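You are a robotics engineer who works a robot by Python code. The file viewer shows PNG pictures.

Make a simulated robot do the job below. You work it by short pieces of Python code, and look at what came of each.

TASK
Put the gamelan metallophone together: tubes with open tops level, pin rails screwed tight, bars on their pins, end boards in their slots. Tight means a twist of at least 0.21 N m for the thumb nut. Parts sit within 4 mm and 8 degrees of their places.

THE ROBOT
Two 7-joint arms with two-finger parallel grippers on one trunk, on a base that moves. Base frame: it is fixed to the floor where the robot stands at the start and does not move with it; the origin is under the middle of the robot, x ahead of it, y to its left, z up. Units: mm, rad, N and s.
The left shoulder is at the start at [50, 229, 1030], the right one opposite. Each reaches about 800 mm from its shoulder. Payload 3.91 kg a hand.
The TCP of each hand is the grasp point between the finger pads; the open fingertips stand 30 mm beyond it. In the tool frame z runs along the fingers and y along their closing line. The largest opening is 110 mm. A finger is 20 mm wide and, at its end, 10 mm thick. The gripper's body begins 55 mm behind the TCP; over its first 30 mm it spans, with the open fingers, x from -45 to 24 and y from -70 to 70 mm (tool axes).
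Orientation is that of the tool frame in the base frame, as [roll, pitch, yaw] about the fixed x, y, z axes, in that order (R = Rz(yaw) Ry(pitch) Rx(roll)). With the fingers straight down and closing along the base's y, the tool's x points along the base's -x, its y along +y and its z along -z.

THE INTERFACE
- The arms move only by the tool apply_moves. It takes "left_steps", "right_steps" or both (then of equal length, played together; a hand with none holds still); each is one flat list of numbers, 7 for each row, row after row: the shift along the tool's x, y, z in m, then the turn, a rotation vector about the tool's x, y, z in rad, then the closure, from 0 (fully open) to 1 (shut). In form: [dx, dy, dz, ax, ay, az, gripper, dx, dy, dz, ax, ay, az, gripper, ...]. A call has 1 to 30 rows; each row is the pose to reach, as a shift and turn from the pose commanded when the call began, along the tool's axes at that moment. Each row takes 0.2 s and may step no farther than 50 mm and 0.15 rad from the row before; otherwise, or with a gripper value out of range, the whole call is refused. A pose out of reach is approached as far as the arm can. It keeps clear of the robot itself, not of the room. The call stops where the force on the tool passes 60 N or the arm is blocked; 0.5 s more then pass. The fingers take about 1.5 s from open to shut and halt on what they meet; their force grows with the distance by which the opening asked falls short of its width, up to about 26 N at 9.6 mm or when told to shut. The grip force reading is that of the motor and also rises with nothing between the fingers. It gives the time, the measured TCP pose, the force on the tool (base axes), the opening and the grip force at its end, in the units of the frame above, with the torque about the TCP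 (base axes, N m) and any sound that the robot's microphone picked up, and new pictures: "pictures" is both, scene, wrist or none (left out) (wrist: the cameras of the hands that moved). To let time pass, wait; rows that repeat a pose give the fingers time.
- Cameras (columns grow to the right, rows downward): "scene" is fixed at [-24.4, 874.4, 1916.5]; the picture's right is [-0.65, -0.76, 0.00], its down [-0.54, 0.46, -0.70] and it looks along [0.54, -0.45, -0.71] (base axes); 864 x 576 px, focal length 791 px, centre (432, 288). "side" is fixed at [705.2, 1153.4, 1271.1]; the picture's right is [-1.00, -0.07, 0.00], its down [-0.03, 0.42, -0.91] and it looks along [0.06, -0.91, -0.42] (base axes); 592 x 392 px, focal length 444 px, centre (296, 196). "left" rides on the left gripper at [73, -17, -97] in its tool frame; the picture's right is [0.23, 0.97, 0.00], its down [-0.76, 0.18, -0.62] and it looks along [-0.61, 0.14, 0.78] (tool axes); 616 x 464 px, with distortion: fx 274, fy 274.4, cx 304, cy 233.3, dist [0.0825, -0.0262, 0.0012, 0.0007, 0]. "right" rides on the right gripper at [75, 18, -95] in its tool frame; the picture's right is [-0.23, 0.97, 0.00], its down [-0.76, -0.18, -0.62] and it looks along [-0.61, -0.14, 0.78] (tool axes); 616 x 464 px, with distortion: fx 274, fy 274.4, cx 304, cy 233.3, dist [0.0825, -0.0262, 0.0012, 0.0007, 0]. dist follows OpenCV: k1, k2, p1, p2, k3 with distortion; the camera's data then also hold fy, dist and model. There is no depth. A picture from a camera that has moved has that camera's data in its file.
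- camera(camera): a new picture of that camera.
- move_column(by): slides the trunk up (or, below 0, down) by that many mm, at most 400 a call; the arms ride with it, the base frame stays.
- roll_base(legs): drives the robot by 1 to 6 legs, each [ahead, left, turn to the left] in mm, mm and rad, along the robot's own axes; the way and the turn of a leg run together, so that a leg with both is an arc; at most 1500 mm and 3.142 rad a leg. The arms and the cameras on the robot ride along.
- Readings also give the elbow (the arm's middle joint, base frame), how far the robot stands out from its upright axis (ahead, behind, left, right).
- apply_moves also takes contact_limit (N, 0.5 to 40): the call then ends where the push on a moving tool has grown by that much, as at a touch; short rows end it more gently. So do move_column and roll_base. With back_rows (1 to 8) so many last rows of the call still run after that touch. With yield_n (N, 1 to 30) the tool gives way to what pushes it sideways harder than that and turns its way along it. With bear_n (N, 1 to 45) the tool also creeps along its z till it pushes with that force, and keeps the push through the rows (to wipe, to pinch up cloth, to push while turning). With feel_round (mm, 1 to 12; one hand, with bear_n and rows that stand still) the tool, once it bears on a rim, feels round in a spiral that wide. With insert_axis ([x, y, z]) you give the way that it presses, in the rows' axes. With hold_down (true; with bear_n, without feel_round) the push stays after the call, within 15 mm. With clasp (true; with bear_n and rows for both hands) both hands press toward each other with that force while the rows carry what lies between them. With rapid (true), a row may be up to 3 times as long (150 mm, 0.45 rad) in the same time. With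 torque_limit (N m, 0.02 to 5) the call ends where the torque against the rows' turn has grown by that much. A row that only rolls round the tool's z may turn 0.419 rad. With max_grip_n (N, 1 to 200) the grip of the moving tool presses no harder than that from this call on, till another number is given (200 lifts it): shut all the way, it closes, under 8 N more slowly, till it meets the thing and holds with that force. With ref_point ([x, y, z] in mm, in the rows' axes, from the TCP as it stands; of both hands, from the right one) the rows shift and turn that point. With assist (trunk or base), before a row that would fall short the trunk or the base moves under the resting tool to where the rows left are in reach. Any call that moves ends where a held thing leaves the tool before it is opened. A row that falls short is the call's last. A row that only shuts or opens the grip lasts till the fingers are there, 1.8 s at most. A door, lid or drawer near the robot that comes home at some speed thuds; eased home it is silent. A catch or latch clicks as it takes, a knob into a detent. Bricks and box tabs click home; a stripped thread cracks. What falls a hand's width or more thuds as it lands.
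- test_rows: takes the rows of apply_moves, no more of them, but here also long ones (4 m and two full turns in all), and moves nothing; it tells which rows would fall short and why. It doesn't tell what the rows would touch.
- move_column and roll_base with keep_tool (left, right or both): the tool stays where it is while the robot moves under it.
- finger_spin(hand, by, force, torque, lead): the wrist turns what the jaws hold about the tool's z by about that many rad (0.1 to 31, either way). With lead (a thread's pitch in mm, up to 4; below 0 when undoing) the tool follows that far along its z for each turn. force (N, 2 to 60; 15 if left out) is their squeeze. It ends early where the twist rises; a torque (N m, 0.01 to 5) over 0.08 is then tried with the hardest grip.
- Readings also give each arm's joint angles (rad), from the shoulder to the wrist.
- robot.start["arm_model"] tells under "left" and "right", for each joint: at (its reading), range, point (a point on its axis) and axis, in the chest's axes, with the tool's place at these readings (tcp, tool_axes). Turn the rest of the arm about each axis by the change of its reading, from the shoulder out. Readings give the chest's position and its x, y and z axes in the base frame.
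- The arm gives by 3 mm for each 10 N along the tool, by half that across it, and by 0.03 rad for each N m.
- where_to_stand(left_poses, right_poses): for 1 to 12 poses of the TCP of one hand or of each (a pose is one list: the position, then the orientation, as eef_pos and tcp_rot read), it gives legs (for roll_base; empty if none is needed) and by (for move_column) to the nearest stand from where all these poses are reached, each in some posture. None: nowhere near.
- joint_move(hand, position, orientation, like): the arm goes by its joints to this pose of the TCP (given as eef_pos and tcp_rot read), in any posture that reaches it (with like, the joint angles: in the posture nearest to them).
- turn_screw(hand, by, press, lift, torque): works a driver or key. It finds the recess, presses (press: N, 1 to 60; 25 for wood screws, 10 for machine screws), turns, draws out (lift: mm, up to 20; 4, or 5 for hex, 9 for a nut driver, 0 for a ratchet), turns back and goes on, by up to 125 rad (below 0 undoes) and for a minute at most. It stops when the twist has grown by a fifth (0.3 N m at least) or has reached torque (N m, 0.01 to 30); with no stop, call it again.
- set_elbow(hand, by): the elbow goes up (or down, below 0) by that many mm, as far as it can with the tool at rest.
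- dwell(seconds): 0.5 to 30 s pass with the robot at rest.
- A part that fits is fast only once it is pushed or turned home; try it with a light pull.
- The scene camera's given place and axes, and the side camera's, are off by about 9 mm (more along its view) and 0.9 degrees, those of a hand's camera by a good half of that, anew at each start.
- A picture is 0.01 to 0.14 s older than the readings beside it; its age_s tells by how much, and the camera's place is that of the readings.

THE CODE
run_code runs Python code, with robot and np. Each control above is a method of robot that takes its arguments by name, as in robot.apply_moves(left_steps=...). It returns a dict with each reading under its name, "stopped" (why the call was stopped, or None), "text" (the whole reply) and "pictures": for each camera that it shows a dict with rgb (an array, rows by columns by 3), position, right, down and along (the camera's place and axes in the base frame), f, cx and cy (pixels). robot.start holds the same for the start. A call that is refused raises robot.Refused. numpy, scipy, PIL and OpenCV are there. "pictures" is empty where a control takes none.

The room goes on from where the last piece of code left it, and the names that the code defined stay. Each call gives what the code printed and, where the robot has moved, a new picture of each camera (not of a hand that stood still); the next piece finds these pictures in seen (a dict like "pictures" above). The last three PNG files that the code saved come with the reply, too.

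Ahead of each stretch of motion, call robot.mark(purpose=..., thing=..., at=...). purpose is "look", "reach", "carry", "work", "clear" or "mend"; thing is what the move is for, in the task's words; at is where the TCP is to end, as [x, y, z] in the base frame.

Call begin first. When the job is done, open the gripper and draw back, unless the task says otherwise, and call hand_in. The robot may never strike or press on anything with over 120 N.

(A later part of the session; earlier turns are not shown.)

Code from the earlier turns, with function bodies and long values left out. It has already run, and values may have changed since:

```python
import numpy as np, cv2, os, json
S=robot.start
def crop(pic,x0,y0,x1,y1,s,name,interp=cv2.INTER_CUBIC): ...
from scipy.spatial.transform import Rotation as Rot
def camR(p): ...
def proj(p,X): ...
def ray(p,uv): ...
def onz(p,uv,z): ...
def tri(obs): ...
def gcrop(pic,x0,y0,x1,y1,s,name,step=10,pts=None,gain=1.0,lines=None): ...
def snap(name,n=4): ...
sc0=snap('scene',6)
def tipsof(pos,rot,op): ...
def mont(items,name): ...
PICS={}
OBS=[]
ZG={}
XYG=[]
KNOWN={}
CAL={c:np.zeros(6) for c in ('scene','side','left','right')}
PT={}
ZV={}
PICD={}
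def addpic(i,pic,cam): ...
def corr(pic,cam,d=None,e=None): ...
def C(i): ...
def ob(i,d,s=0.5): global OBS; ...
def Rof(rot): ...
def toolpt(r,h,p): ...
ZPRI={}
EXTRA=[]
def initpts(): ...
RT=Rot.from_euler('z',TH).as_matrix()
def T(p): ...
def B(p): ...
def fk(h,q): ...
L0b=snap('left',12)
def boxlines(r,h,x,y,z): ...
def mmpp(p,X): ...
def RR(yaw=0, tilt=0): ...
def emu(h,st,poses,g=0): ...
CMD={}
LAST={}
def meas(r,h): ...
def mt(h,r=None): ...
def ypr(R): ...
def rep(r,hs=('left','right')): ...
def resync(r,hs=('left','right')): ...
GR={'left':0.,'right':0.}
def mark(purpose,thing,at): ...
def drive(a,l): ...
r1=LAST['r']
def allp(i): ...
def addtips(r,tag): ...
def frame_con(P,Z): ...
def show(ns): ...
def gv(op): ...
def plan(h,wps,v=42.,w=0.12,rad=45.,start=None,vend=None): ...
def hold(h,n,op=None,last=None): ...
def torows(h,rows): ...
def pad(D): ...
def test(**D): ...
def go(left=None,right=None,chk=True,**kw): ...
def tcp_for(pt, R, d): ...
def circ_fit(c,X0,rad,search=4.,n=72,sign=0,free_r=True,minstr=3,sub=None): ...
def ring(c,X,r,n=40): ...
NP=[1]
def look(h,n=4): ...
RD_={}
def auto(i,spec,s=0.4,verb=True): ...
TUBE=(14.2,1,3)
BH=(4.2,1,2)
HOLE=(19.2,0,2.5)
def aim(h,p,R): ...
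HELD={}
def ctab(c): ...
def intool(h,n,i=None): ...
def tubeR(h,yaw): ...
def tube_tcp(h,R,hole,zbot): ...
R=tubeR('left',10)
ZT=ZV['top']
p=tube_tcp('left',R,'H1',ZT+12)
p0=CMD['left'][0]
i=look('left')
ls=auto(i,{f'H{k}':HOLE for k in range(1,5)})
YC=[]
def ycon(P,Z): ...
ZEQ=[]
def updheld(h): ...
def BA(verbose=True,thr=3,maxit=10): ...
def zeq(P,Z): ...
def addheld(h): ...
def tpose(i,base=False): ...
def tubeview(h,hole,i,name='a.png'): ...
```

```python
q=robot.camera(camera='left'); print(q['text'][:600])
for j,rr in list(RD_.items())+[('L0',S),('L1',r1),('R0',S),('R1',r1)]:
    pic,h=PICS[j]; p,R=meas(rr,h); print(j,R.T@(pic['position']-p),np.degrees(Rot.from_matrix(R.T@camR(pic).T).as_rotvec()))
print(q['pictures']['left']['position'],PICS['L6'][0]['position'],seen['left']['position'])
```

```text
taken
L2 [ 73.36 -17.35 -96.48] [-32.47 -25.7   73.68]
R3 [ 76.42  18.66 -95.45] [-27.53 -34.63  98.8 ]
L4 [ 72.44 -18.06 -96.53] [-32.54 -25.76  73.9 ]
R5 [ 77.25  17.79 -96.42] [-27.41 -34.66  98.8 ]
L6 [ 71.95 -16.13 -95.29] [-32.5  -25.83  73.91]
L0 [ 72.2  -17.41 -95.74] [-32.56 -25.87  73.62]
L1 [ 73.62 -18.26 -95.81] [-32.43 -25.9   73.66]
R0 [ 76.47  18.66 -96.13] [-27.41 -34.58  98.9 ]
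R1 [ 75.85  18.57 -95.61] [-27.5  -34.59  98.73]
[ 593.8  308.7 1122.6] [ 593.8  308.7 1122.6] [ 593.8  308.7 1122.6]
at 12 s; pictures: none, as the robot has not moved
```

```python
RD_.update(L0=S,R0=S,L1=r1,R1=r1)
RAW={j:PICS[j][0] for j in RD_}; TP={}; MOUNT={}
def setpose(j):
    h=PICS[j][1]; tm,Rm=MOUNT[h]; pic=RAW[j]; p,R=meas(RD_[j],h)
    R2=camR(pic).T@Rm.T; p2=pic['position']-R2@tm
    Ra=Rot.from_matrix([R,R2]).mean().as_matrix(); pa=(p+p2)/2; TP[j]=(pa,Ra)
    q=dict(pic); q['position']=pa+Ra@tm; q['right'],q['down'],q['along']=(Ra@Rm).T; PICS[j]=(q,h)
    if j+'f' in PICS: PICS[j+'f']=(q,h)
def refresh():
    for h in('left','right'):
        js=[j for j in RAW if PICS[j][1]==h]
        MOUNT[h]=(np.mean([meas(RD_[j],h)[1].T@(RAW[j]['position']-meas(RD_[j],h)[0]) for j in js],0),Rot.from_matrix([meas(RD_[j],h)[1].T@camR(RAW[j]).T for j in js]).mean().as_matrix())
    for j in RAW: setpose(j)
    for j,h in(('L0','left'),('R0','right')):
        o=S[h+'_opening']/2
        for nm,p in dict(mp=(10,-o,30),mm=(-10,-o,30),pp=(10,o,30),pm=(-10,o,30)).items(): KNOWN[h[0]+'0'+nm]=TP[j][0]+TP[j][1]@np.array(p,float)
def look(h,n=4):
    NP[0]+=1; i=h[0].upper()+str(NP[0]); RAW[i]=snap(h,n); PICS[i]=(RAW[i],h); RD_[i]=LAST['r']; setpose(i); return i
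def tpose(i,base=False):
    pic,h=PICS[i]; p,R=TP[i]; c0=corr(pic,h); c1=C(i); M=camR(c1).T@camR(c0)
    p,R=c1['position']+M@(p-c0['position']),M@R
    return (p,R) if base else (T(p),RT.T@R)
YC[:]=[('Tc_h','L4'),('Tg_h','R5')]
def ycon(P,Z): return [((P[n]-TP[j][0])@TP[j][1][:,1])/.3 for n,j in YC if n in P]
EXTRA[:]=[frame_con,ycon,zeq]
def addheld(h):
    H=HELD[h]; j=H['img']; p,R=tpose(j,base=True); X=p+R@H['c']; n=H['n']+'_h'; PT[n]=X; PICS[j+'f']=PICS[j]
    ob(j+'f',{n:proj(C(j),X)[0]},.3); YC.append((n,j)); ZEQ.append((n,H['n']))
def updheld(h):
    H=HELD[h]; p,R=TP[H['img']]; H['c']=R.T@(PT[H['n']+'_h']-p); H['u']=tpose(H['img'])[1].T@np.array([0,0,1.]); print('held',h,H['c'],H['u']*100)
def intool(h,n,i=None):
    i=i or look(h); c=C(i); f=circ_fit(c,PT[n],14.2,sign=1,search=4)
    p,R=tpose(i); X=T(f['X'])
    HELD[h]=dict(n=n,c=R.T@(X-p),u=R.T@np.array([0,0,1.]),L=PT[n][2]-ZV['table'],img=i)
    print(h,n,'shift',X-T(PT[n]),'r',round(f['r'],2),'tool',HELD[h]['c'],HELD[h]['u'],'L',HELD[h]['L'])
refresh(); BA(); updheld('left'); updheld('right')
for j in RD_: print(j,tpose(j)[0]-T(TP[j][0]),ypr(tpose(j)[1]))
tubeview('left','H1',i); show(['H1','H7']); print(MOUNT['left'][0],MOUNT['right'][0])
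```

```text
rms 0.45 2
scene [ -1.42   6.47 -11.54] [ 1.1  -0.2   0.17] +- [1.54 1.44 1.2 ] [0.06 0.06 0.05]
side [-3.22 -0.16 -8.7 ] [0.64 0.12 0.31] +- [0.9  0.83 0.95] [0.05 0.05 0.06]
left [-1.48  4.22  3.07] [0.62 0.32 0.41] +- [0.31 0.34 0.38] [0.09 0.08 0.06]
right [ 0.04  8.75 10.44] [0.12 0.03 0.21] +- [0.35 0.43 0.48] [0.13 0.1  0.09]
{'bar': (860.3, 0.5), 'nut': (774.4, 0.6), 'rail': (785.1, 0.8), 'slot': (817.6, 0.9), 'stud': (914.5, 0.6), 'table': (764.2, 1.1), 'top': (878.8, 0.4)}
held left [-0.92  0.02 16.39] [   0.24   -0.   -100.  ]
held right [ 0.91 -0.04 17.52] [-23.74   0.   -97.14]
L2 [ 0.22 -0.17 -0.03] [-0.17  0.03  0.03]
R3 [ 0.05 -0.05  0.08] [-24.91  14.02  -0.21]
L4 [-0.44  0.25  0.38] [ 0.4  -0.14 -0.  ]
R5 [-0.27 -0.02 -0.02] [-24.95  13.73   0.  ]
L6 [-0.54 -0.14 -0.34] [10.03 -0.09 -0.14]
L0 [ 0.13 -0.2   0.15] [-13.41   0.02   0.  ]
R0 [ 0.18 -0.21 -0.13] [-13.43  -0.07  -0.04]
L1 [-0.45 -0.02  0.16] [ 0.23 -0.02 -0.03]
R1 [-0.11  0.03  0.35] [ 0.28  0.01 -0.02]
foot - hole [-1.04 -0.63 11.23] top-hole [ -1.19  -0.35 131.31]
H1 [719.19 190.94 878.81] | H7 [ 718.23 -144.14  878.85] | 
[ 72.71 -17.44 -95.97] [ 76.5   18.42 -95.9 ]
at 12 s; pictures: a.png
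```

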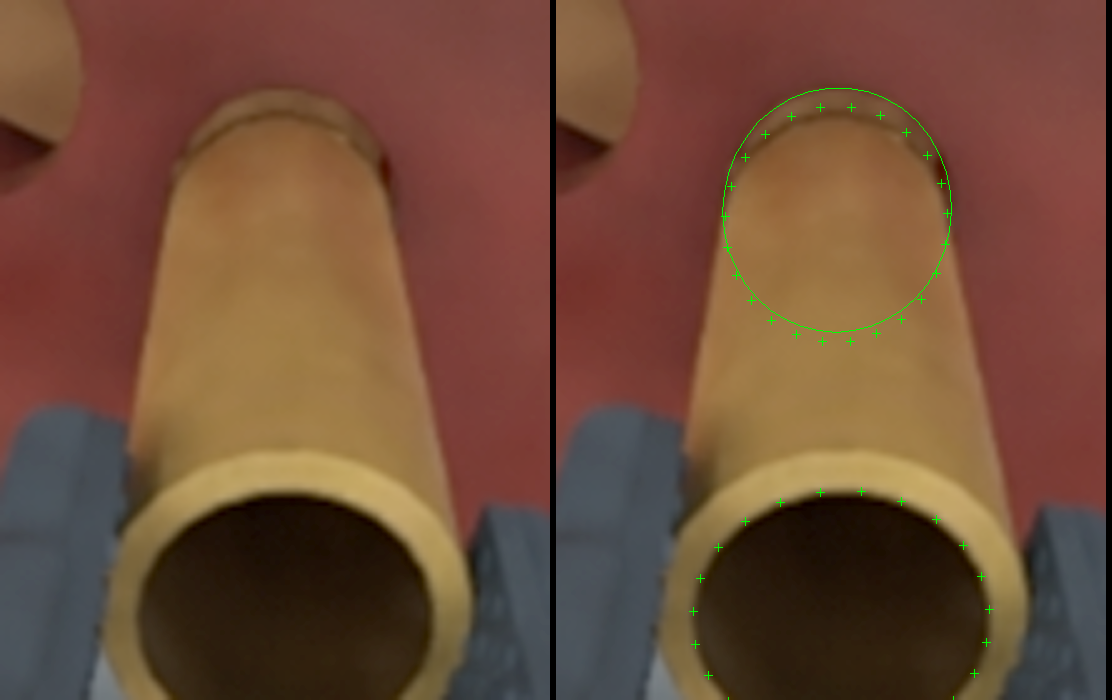

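```python
def insert_tube(h,hole,i,floor,dxy=(0,0)):
    H=HELD[h]; p,R=tpose(i); top=p+R@H['c']; ax=R@H['u']; bot=top-ax*H['L']; hx=T(PT[hole])
    dR=Rot.from_rotvec(np.cross(ax,[0,0,1.])).as_matrix()
    pn=np.r_[hx[:2]+dxy,bot[2]+H['L']]-dR@R@H['c']; pc,Rc=CMD[h]; pc=pc+(pn-p); Rc=dR@Rc
    zt=ZV['top']; zs=[(bot[2]+zt+3)/2,zt+3,zt+1,zt-1,zt-3,zt-8]+list(np.linspace(zt-8,floor+5,4)[1:])+list(floor+np.array([3,2,1,0,-1,-2,-3.]))
    rows=[(pc+[0,0,z-bot[2]],Rc,GR[h]) for z in zs]
    r=go(**{h:rows},contact_limit=4)
    p2,R2=mt(h); print('foot z now',(p2+R2@H['c'])[2]-H['L'],'top',p2+R2@H['c']); return r
r=insert_tube('left','H1',i,777.5,(-.2,0))
```

```text
test 16 every row is in reach
t 17.6 stopped stopped in row 10 (left hand): the force on the tool changed by as much as was asked; the commanded pose now lies on the row's line, as far along as the tool got chest [ 426.63  -31.46 1129.9 ] {}
  left [719.22 189.92 922.9 ] ypr [10.1  -0.06 -0.21]  err [0. 0. 0.][0. 0. 0.] F [-0.34  0.29  0.8 ] M [0.   0.01 0.  ] op 34.5 gf 26.2 
     q [1.937, 1.11, -2.047, 2.452, -1.581, 1.353, -1.665] elb [ 623.4   468.34 1177.8 ]
  TEXT ["left joints allow a turn about the tool's z of: [1.222, -4.538]", "stopped in row 10 (left hand): the force on the tool changed by as much as was asked; the commanded pose now lies on the row's line, as far along as the tool got"]
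foot z now 786.4238959824763 top [720.11 190.03 906.51]
at 18 s; pictures: scene, left, side
```

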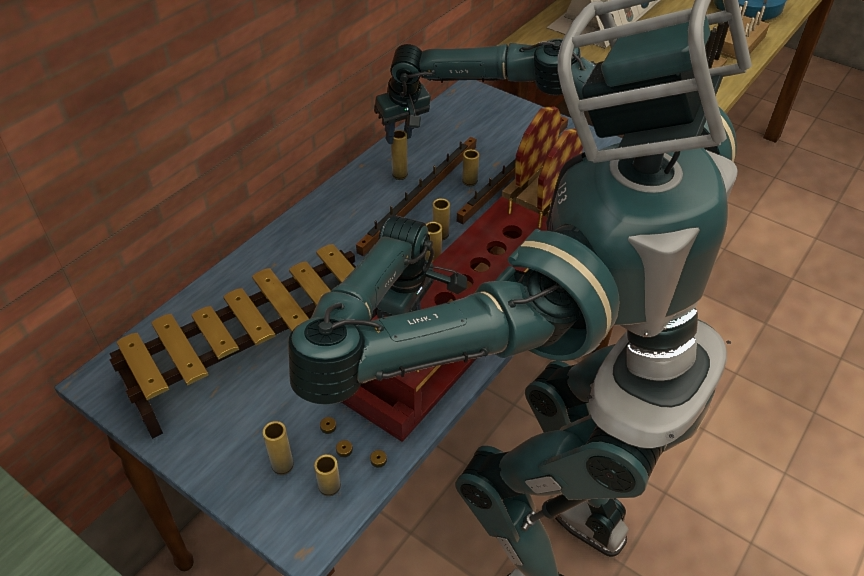

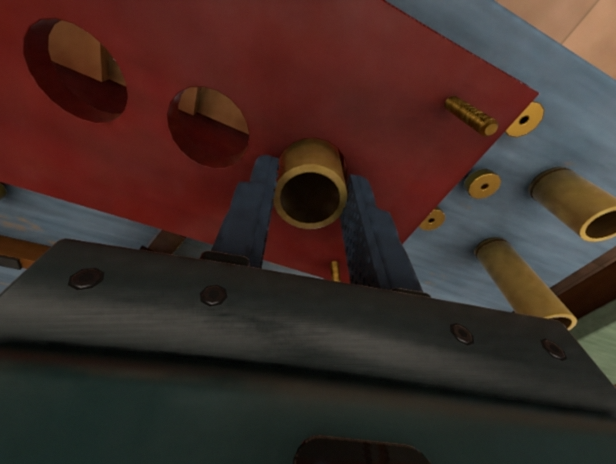

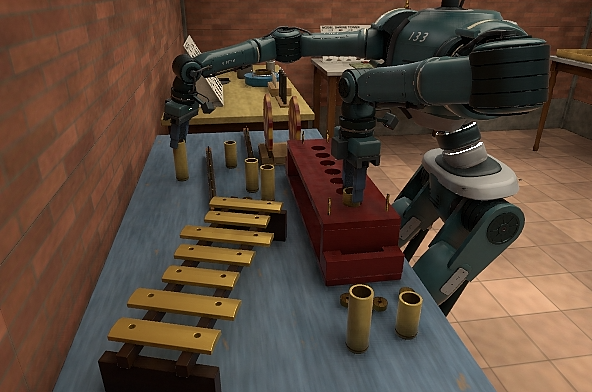

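```python
i=look('left'); ls=auto(i,dict(H2=HOLE,H3=HOLE,N2=(13.7,0,2),Tb=TUBE))
gcrop(C('L6'),40,0,280,125,5,'a.png',gain=1.5)
gcrop(C(i),15,10,265,175,5,'b.png',gain=1.7)
gcrop(C(i),250,80,520,250,4,'c.png',gain=1.7,step=20)
```

```text
L7 H2 [0.96 0.27] r 19.44 n 60
  L7 H3 [0.91 0.01] r 19.51 n 71
  L7 N2 [0.84 0.47] r 13.56 n 50
  L7 Tb [0.99 0.66] r 14.11 n 38
at 18 s; pictures: a.png, b.png, c.png
```

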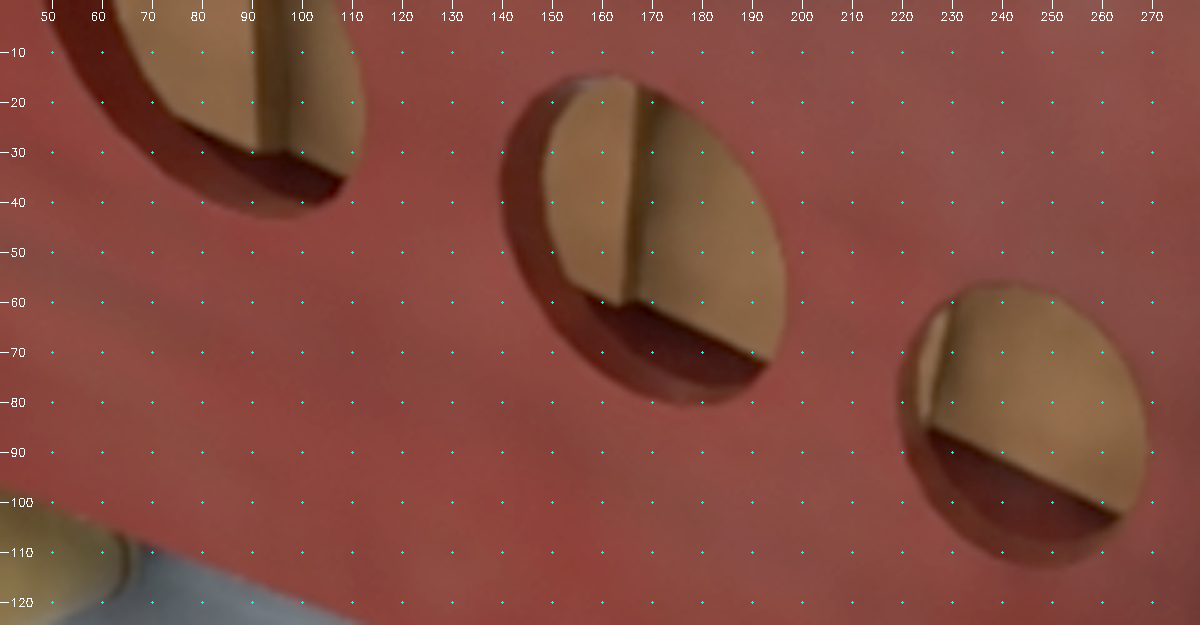

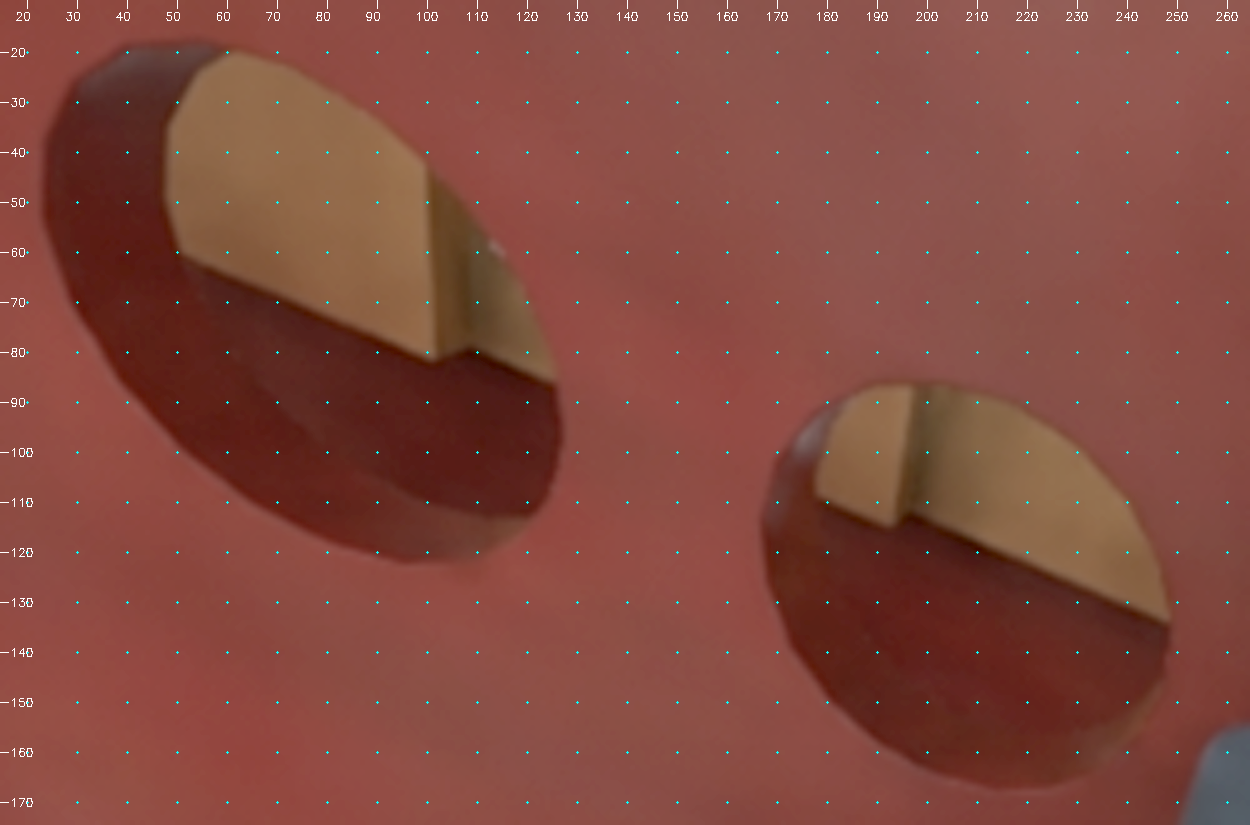

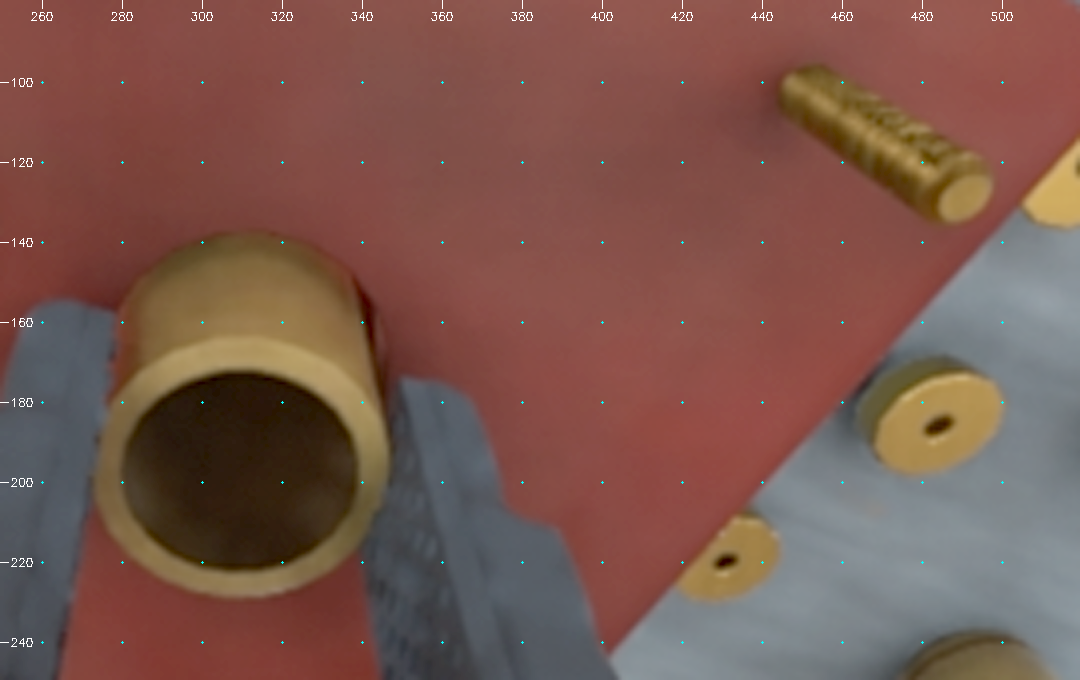

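```python
def onl(c,uv,l):
    d=T(ray(c,uv)[0]); o=T(c['position']); return o+d*(l-o[1])/d[1]
def ona(c,uv,a):
    d=T(ray(c,uv)[0]); o=T(c['position']); return o+d*(a-o[0])/d[0]
for j,uvs in (('L6',[(224,86),(226,85.3),(164.3,61),(167,59.7),(91.5,30.3),(97,29.8)]),('L7',[(193.5,115.3),(197,112.3),(102,82),(109,79)])):
    for uv in uvs: print(j,uv,[onl(C(j),uv,l) for l in(107.2,51.4,-4.5,-60.3)])
c=C('L0')
for uv in [(335.5,220.7),(306,221),(306,223.3),(277,220.5),(277,223.3),(277,226.5),(353,200.5)]: print(uv,ona(c,uv,693),ona(c,uv,645))
gcrop(L0b,230,205,350,240,10,'a.png',gain=1.3)
```

```text
L6 (224, 86) [array([748.54, 107.2 , 799.17]), array([845.51,  51.4 , 467.02]), array([942.66,  -4.5 , 134.26]), array([1039.63,  -60.3 , -197.89])]
L6 (226, 85.3) [array([750.16, 107.2 , 788.34]), array([848.8 ,  51.4 , 445.07]), array([947.61,  -4.5 , 101.18]), array([1046.24,  -60.3 , -242.09])]
L6 (164.3, 61) [array([701.08, 107.2 , 966.27]), array([749.35,  51.4 , 805.58]), array([797.7 ,  -4.5 , 644.61]), array([845.97, -60.3 , 483.92])]
L6 (167, 59.7) [array([700.97, 107.2 , 962.99]), array([749.12,  51.4 , 798.93]), array([797.35,  -4.5 , 634.58]), array([845.51, -60.3 , 470.53])]
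L6 (91.5, 30.3) [array([ 685.06,  107.2 , 1022.39]), array([716.88,  51.4 , 919.28]), array([748.76,  -4.5 , 816.  ]), array([780.59, -60.3 , 712.9 ])]
L6 (97, 29.8) [array([ 685.1 ,  107.2 , 1019.67]), array([716.96,  51.4 , 913.79]), array([748.89,  -4.5 , 807.71]), array([780.76, -60.3 , 701.83])]
L7 (193.5, 115.3) [array([750.83, 107.2 , 796.09]), array([847.84,  51.4 , 567.76]), array([945.03,  -4.5 , 339.01]), array([1042.04,  -60.3 ,  110.68])]
L7 (197, 112.3) [array([751.17, 107.2 , 787.22]), array([848.52,  51.4 , 549.79]), array([946.06,  -4.5 , 311.93]), array([1043.42,  -60.3 ,   74.5 ])]
L7 (102, 82) [array([702.58, 107.2 , 914.09]), array([750.09,  51.4 , 806.82]), array([797.69,  -4.5 , 699.37]), array([845.2, -60.3, 592.1])]
L7 (109, 79) [array([702.44, 107.2 , 909.9 ]), array([749.81,  51.4 , 798.34]), array([797.26,  -4.5 , 686.58]), array([844.62, -60.3 , 575.01])]
(335.5, 220.7) [693.   219.66 775.5 ] [645.   211.15 840.27]
(306, 221) [693.   163.51 776.73] [645.   163.65 841.31]
(306, 223.3) [693.   163.53 783.98] [645.   163.67 847.44]
(277, 220.5) [693.   108.14 775.45] [645.   116.81 840.23]
(277, 223.3) [693.   108.9  784.29] [645.   117.45 847.71]
(277, 226.5) [693.   109.74 794.11] [645.   118.16 856.02]
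(353, 200.5) [693.   261.85 704.35] [645.   246.85 780.08]
at 18 s; pictures: a.png
```

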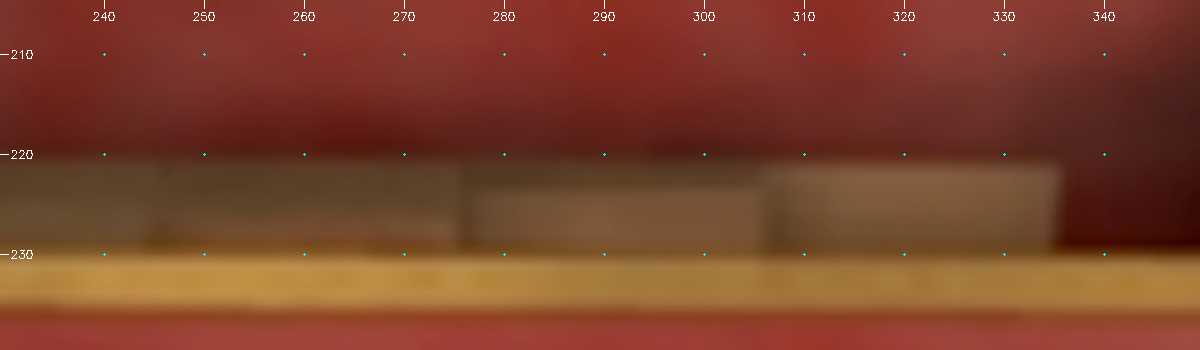

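```python
pc,Rc=CMD['left']
rows=[(pc+[-0.2,min(.8,.4*k),-1.25*k],Rc,1.) for k in range(1,9)]
r=go(left=rows,contact_limit=5)
p2,R2=mt('left'); print('top',p2+R2@HELD['left']['c'])
```

```text
test 8 every row is in reach
t 18.7 stopped stopped in row 3 (left hand): the force on the tool changed by as much as was asked; the commanded pose now lies on the row's line, as far along as the tool got chest [ 426.63  -31.46 1129.9 ] {}
  left [718.8  190.32 922.9 ] ypr [10.1  -0.06 -0.15]  err [0. 0. 0.][0. 0. 0.] F [ 0.32  0.03 -0.2 ] M [-0.   -0.01  0.03] op 34.5 gf 26.6 
     q [1.936, 1.112, -2.047, 2.454, -1.583, 1.354, -1.665] elb [ 623.16  468.6  1176.  ]
  TEXT ["left joints allow a turn about the tool's z of: [1.222, -4.538]", "stopped in row 3 (left hand): the force on the tool changed by as much as was asked; the commanded pose now lies on the row's line, as far along as the tool got"]
top [719.69 190.46 906.51]
at 19 s; pictures: scene, side
```

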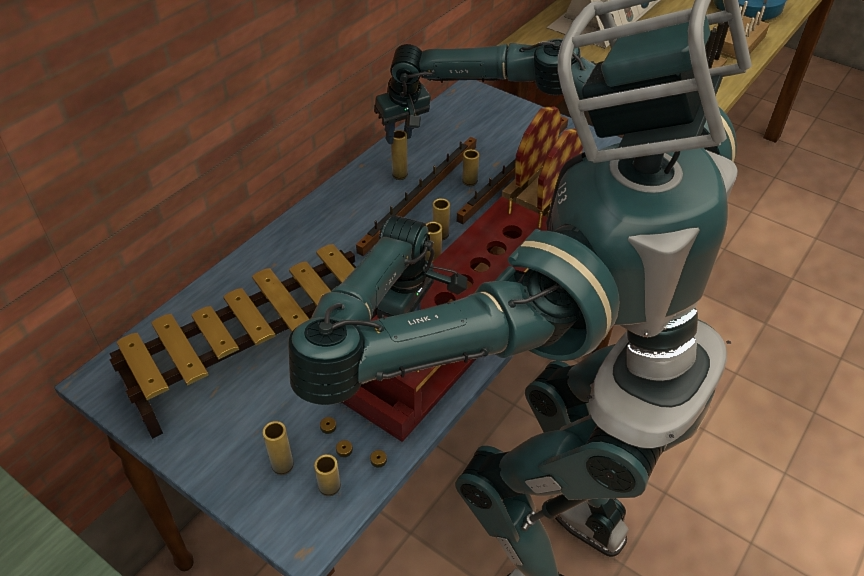

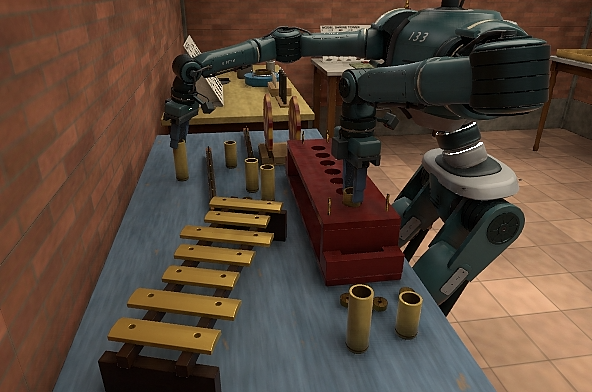

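```python
s2=snap('side',4); c2=snap('scene',4)
gcrop(s2,300,60,440,230,7,'a.png',gain=1.8)
gcrop(c2,330,200,560,450,4,'b.png',gain=1.8,step=20)
c=C('L6')
gcrop(c,280,80,345,125,16,'c.png',gain=1.3)
```

```text
at 19 s; pictures: a.png, b.png, c.png
```

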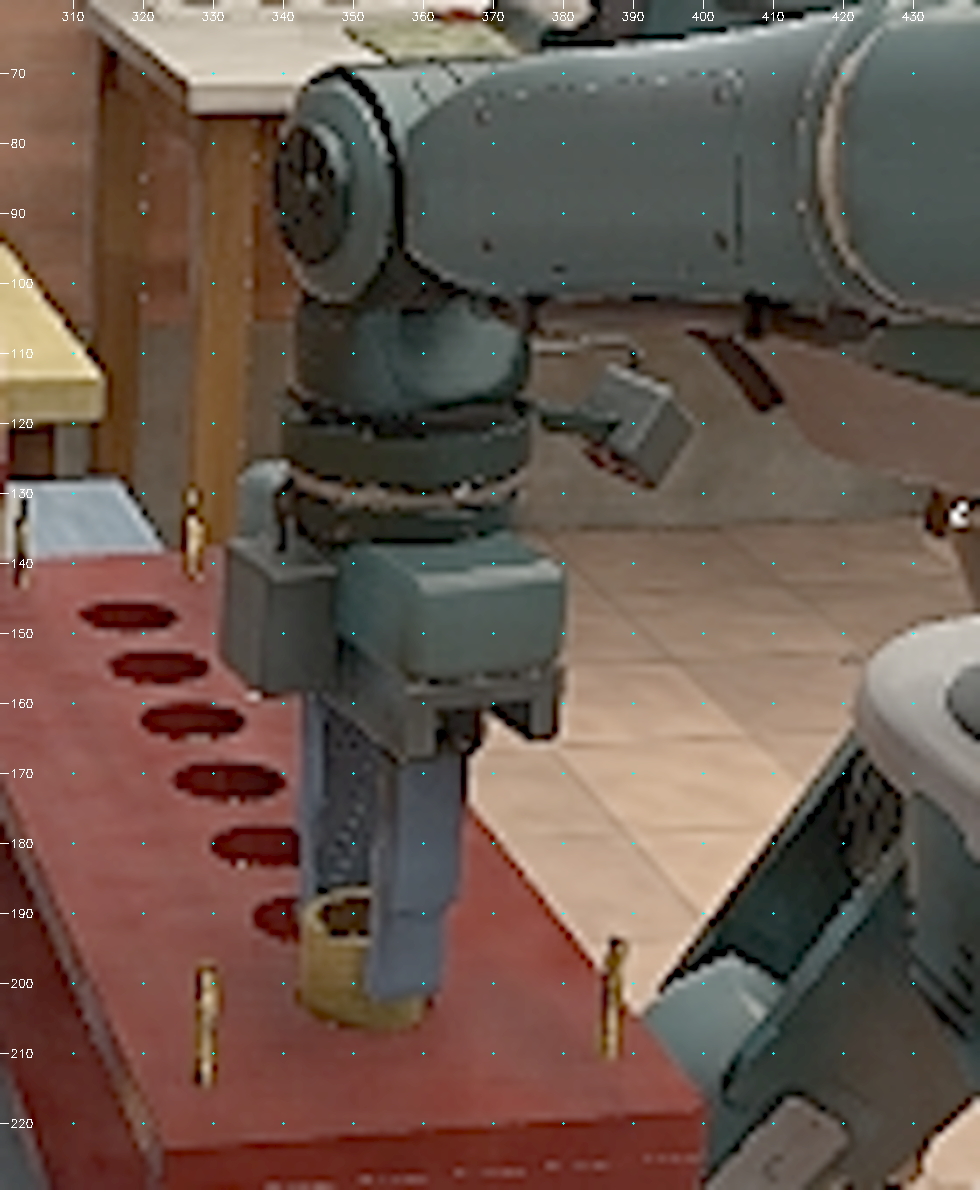

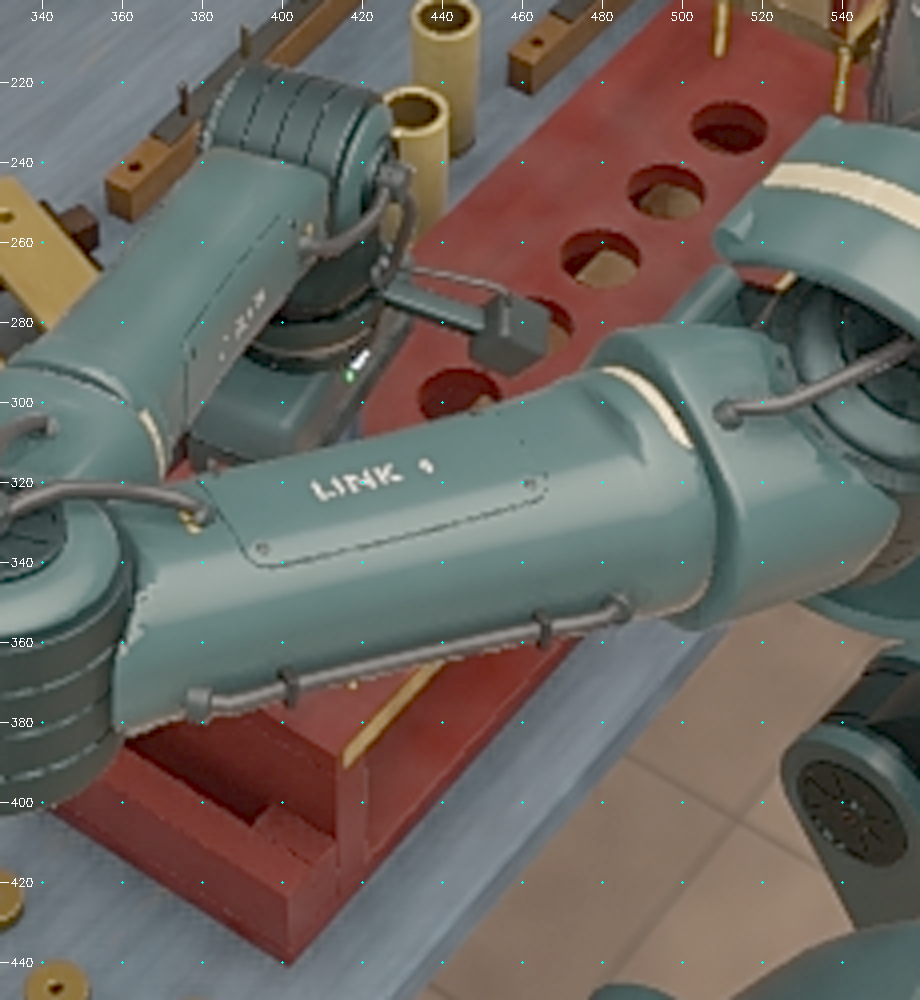

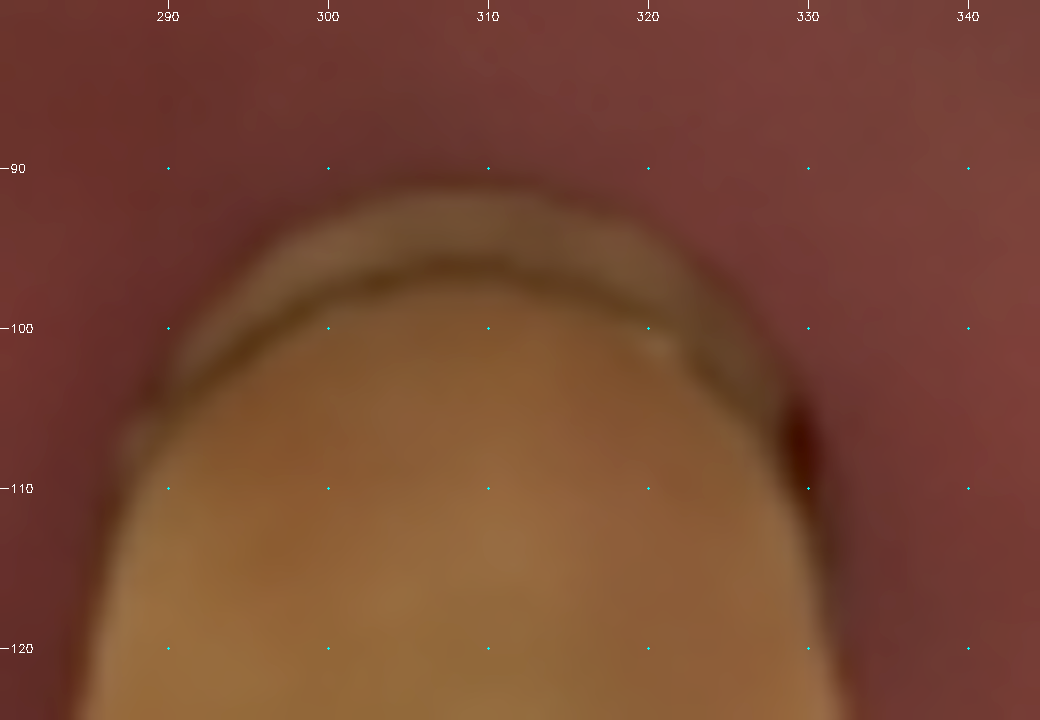

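```python
sc=C('sc0')
gcrop(sc0,390,215,530,355,8,'a.png',gain=1.5)
for uv in [(435,318),(449.5,298.5),(465.5,279.3),(481,262),(494,245.5)]: print(uv,ona(sc,uv,746),ona(sc,uv,750))
c=C('R1'); 
# rail and felt heights from two close views
gcrop(C('R5'),20,0,180,190,6,'b.png',gain=1.6)
gcrop(C('L2'),0,120,300,215,4,'c.png',gain=1.6)
```

```text
(435, 318) [746.    70.19 801.59] [750.    64.62 793.77]
(449.5, 298.5) [746.    23.69 815.12] [750.    17.79 807.39]
(465.5, 279.3) [746.   -29.22 823.64] [750.   -35.48 815.97]
(481, 262) [746.   -82.4  828.29] [750.   -89.03 820.66]
(494, 245.5) [ 746.   -127.76  838.28] [ 750.   -134.71  830.72]
at 19 s; pictures: a.png, b.png, c.png
```

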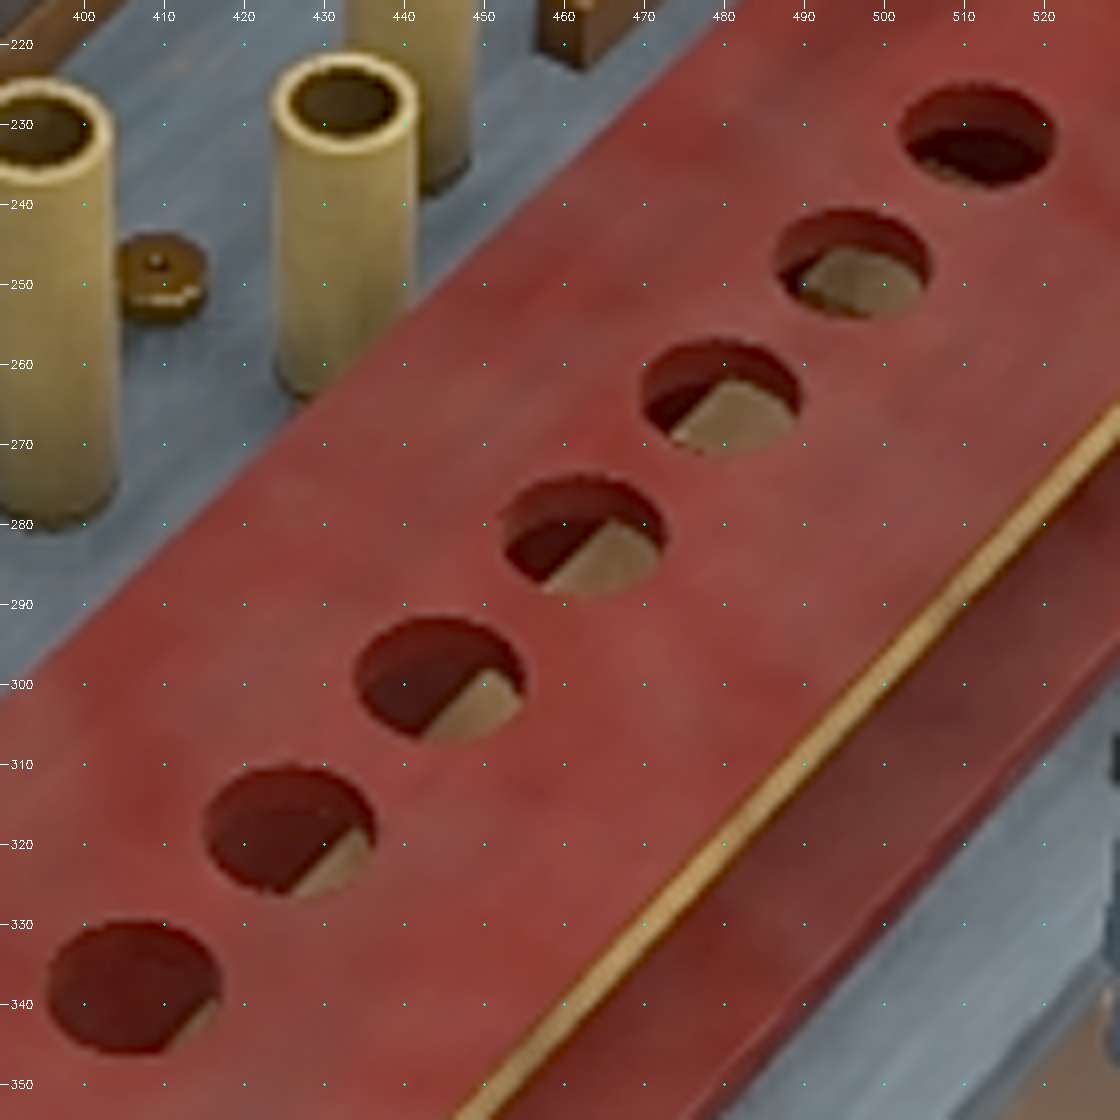

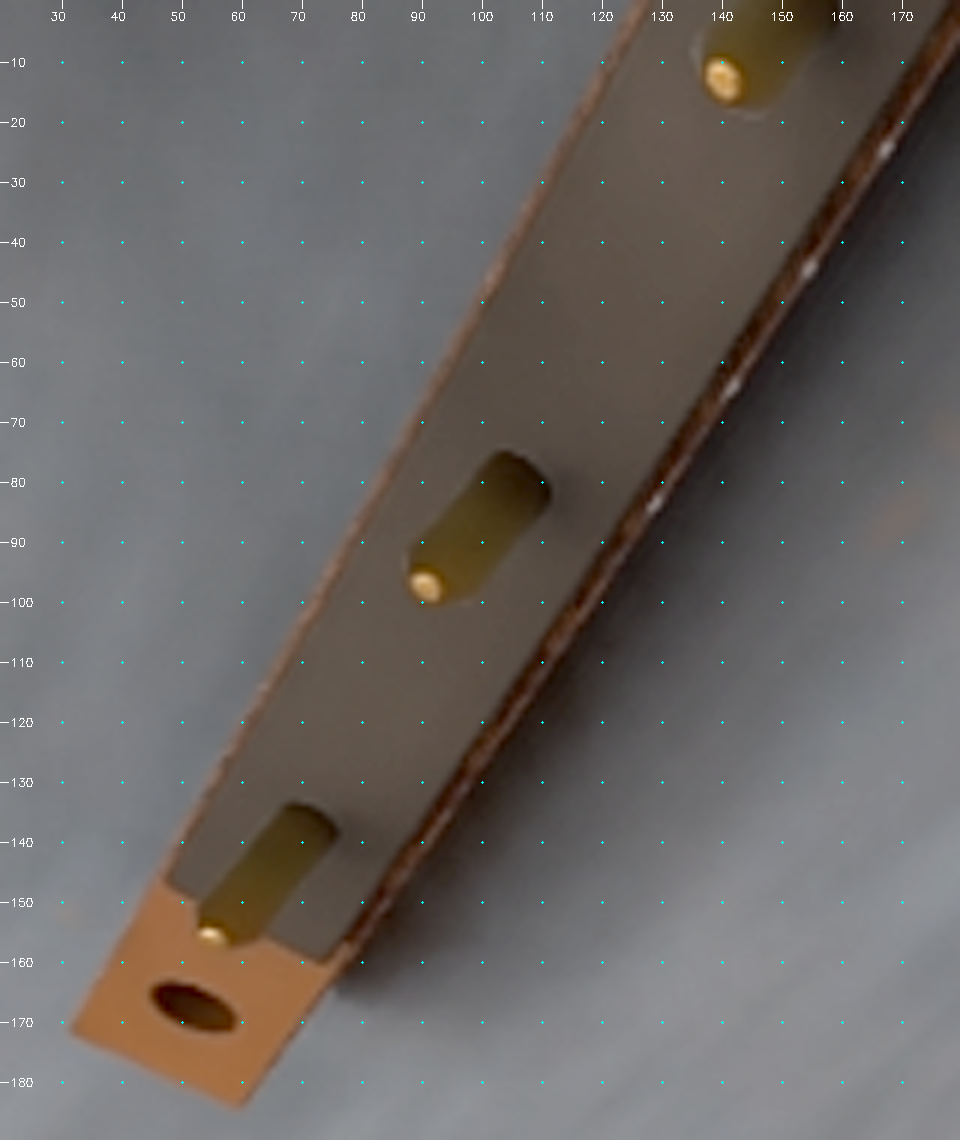

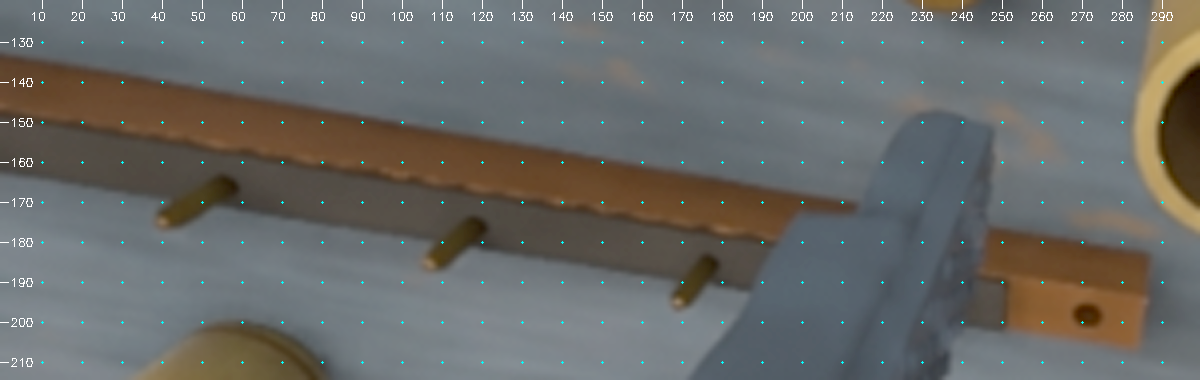

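```python
c=C('L2')
for b_,t_ in [((286.7,183.2),(286,193))]:
    X=T(onz(c,b_,ZV['table'])); print(X,ona(c,t_,X[0]))
c=C('L4'); gcrop(C('L6'),0,170,130,235,8,'a.png',gain=1.6)
gcrop(C('L2'),0,0,70,40,12,'b.png',gain=1.6)
c=C('R5'); c3=C('R3')
gcrop(c3,50,30,150,155,7,'c.png',gain=1.6)
print(T(tri([(c,(90.5,97.3)),(c3,(120.8,60.6))])[0]),T(tri([(c,(55,155.5)),(c3,(87.5,115.3))])[0]),T(PT['RAr']),PSD['RAr'],T(PT['RAl']),T(PT['RBl']))
```

```text
[989.52 -10.33 764.21] [989.52  -9.85 786.06]
[1017.07 -347.56  811.87] [1019.76 -404.61  810.24] [1021.94 -448.43  785.04] [0.7  1.17 0.86] [1000.7   -24.56  785.06] [ 888.65 -231.41  785.07]
at 19 s; pictures: a.png, b.png, c.png
```

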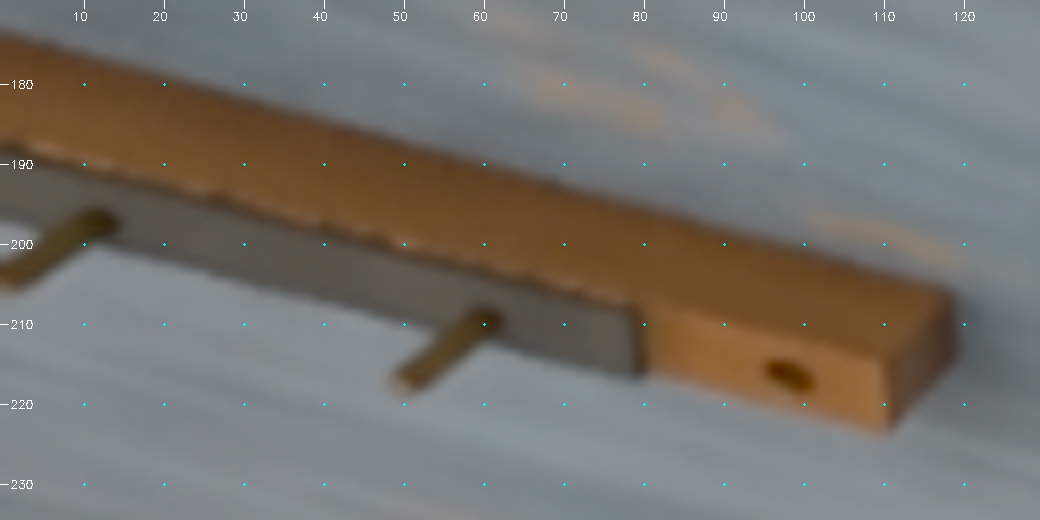

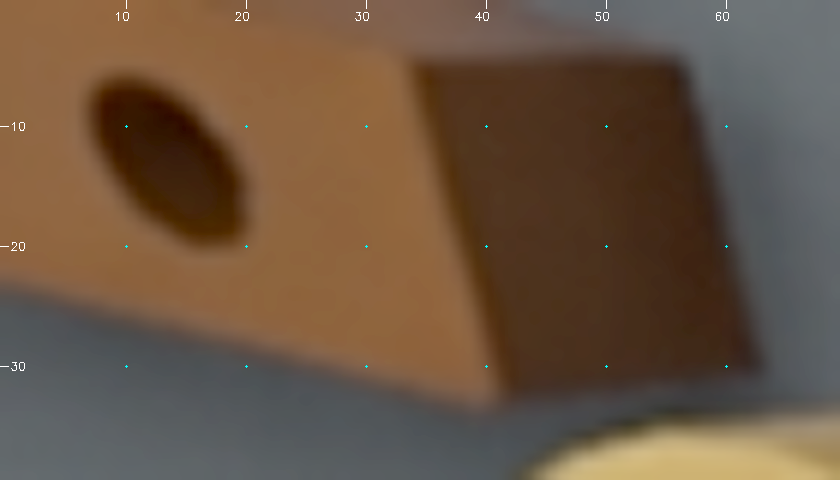

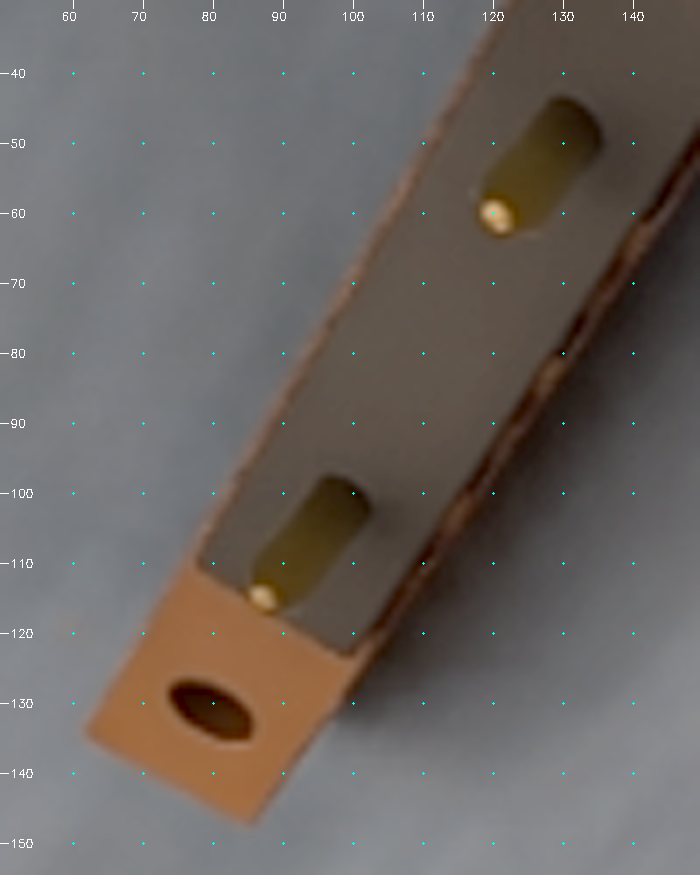

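```python
mark('clear','longest tube',CMD['left'][0])
r=go(left=hold('left',1,46))
i=look('left'); c=C(i)
def tubetop(c,hole,z0=900.,r0=14.2):
    # height of a tube's top from its known place and inner radius
    best=None
    for z in (z0-9,z0,z0+9):
        X=PT[hole].copy(); X[2]=z; f=circ_fit(c,X,r0,sign=1,search=3.5)
        if f and (best is None or f['n']>best['n']): best=f
    o=c['position']; X=o+(best['X']-o)*r0/best['r']; f=circ_fit(c,X,r0,sign=1,search=1.5); X=o+(f['X']-o)*r0/f['r']
    d=T(X-o); t=(T(PT[hole]-o)[:2]@d[:2])/(d[:2]@d[:2])
    print(hole,'by radius',T(X),'n',f['n'],' by place',T(o)+t*d); return X
tubetop(C('L7'),'H1',906); tubetop(c,'H1')
```

```text
test 1 every row is in reach
t 19.2 stopped None chest [ 426.65  -31.36 1130.  ] {}
  left [718.27 192.82 923.  ] ypr [10.1  -0.06 -0.15]  err [-0.53  2.49  0.1 ][0. 0. 0.] F [ 0.13 -1.16  0.8 ] M [-0.01  0.02  0.  ] op 46.4 gf 0.1 
     q [1.936, 1.115, -2.047, 2.457, -1.583, 1.356, -1.667] elb [ 616.81  468.27 1177.9 ]
  TEXT ["left joints allow a turn about the tool's z of: [1.222, -4.538]"]
H1 by radius [720.31 190.59 906.13] n 72  by place [719.51 190.23 907.53]
H1 by radius [719.97 191.72 905.68] n 72  by place [719.03 191.31 907.31]
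at 19 s; pictures: scene, left, side
```

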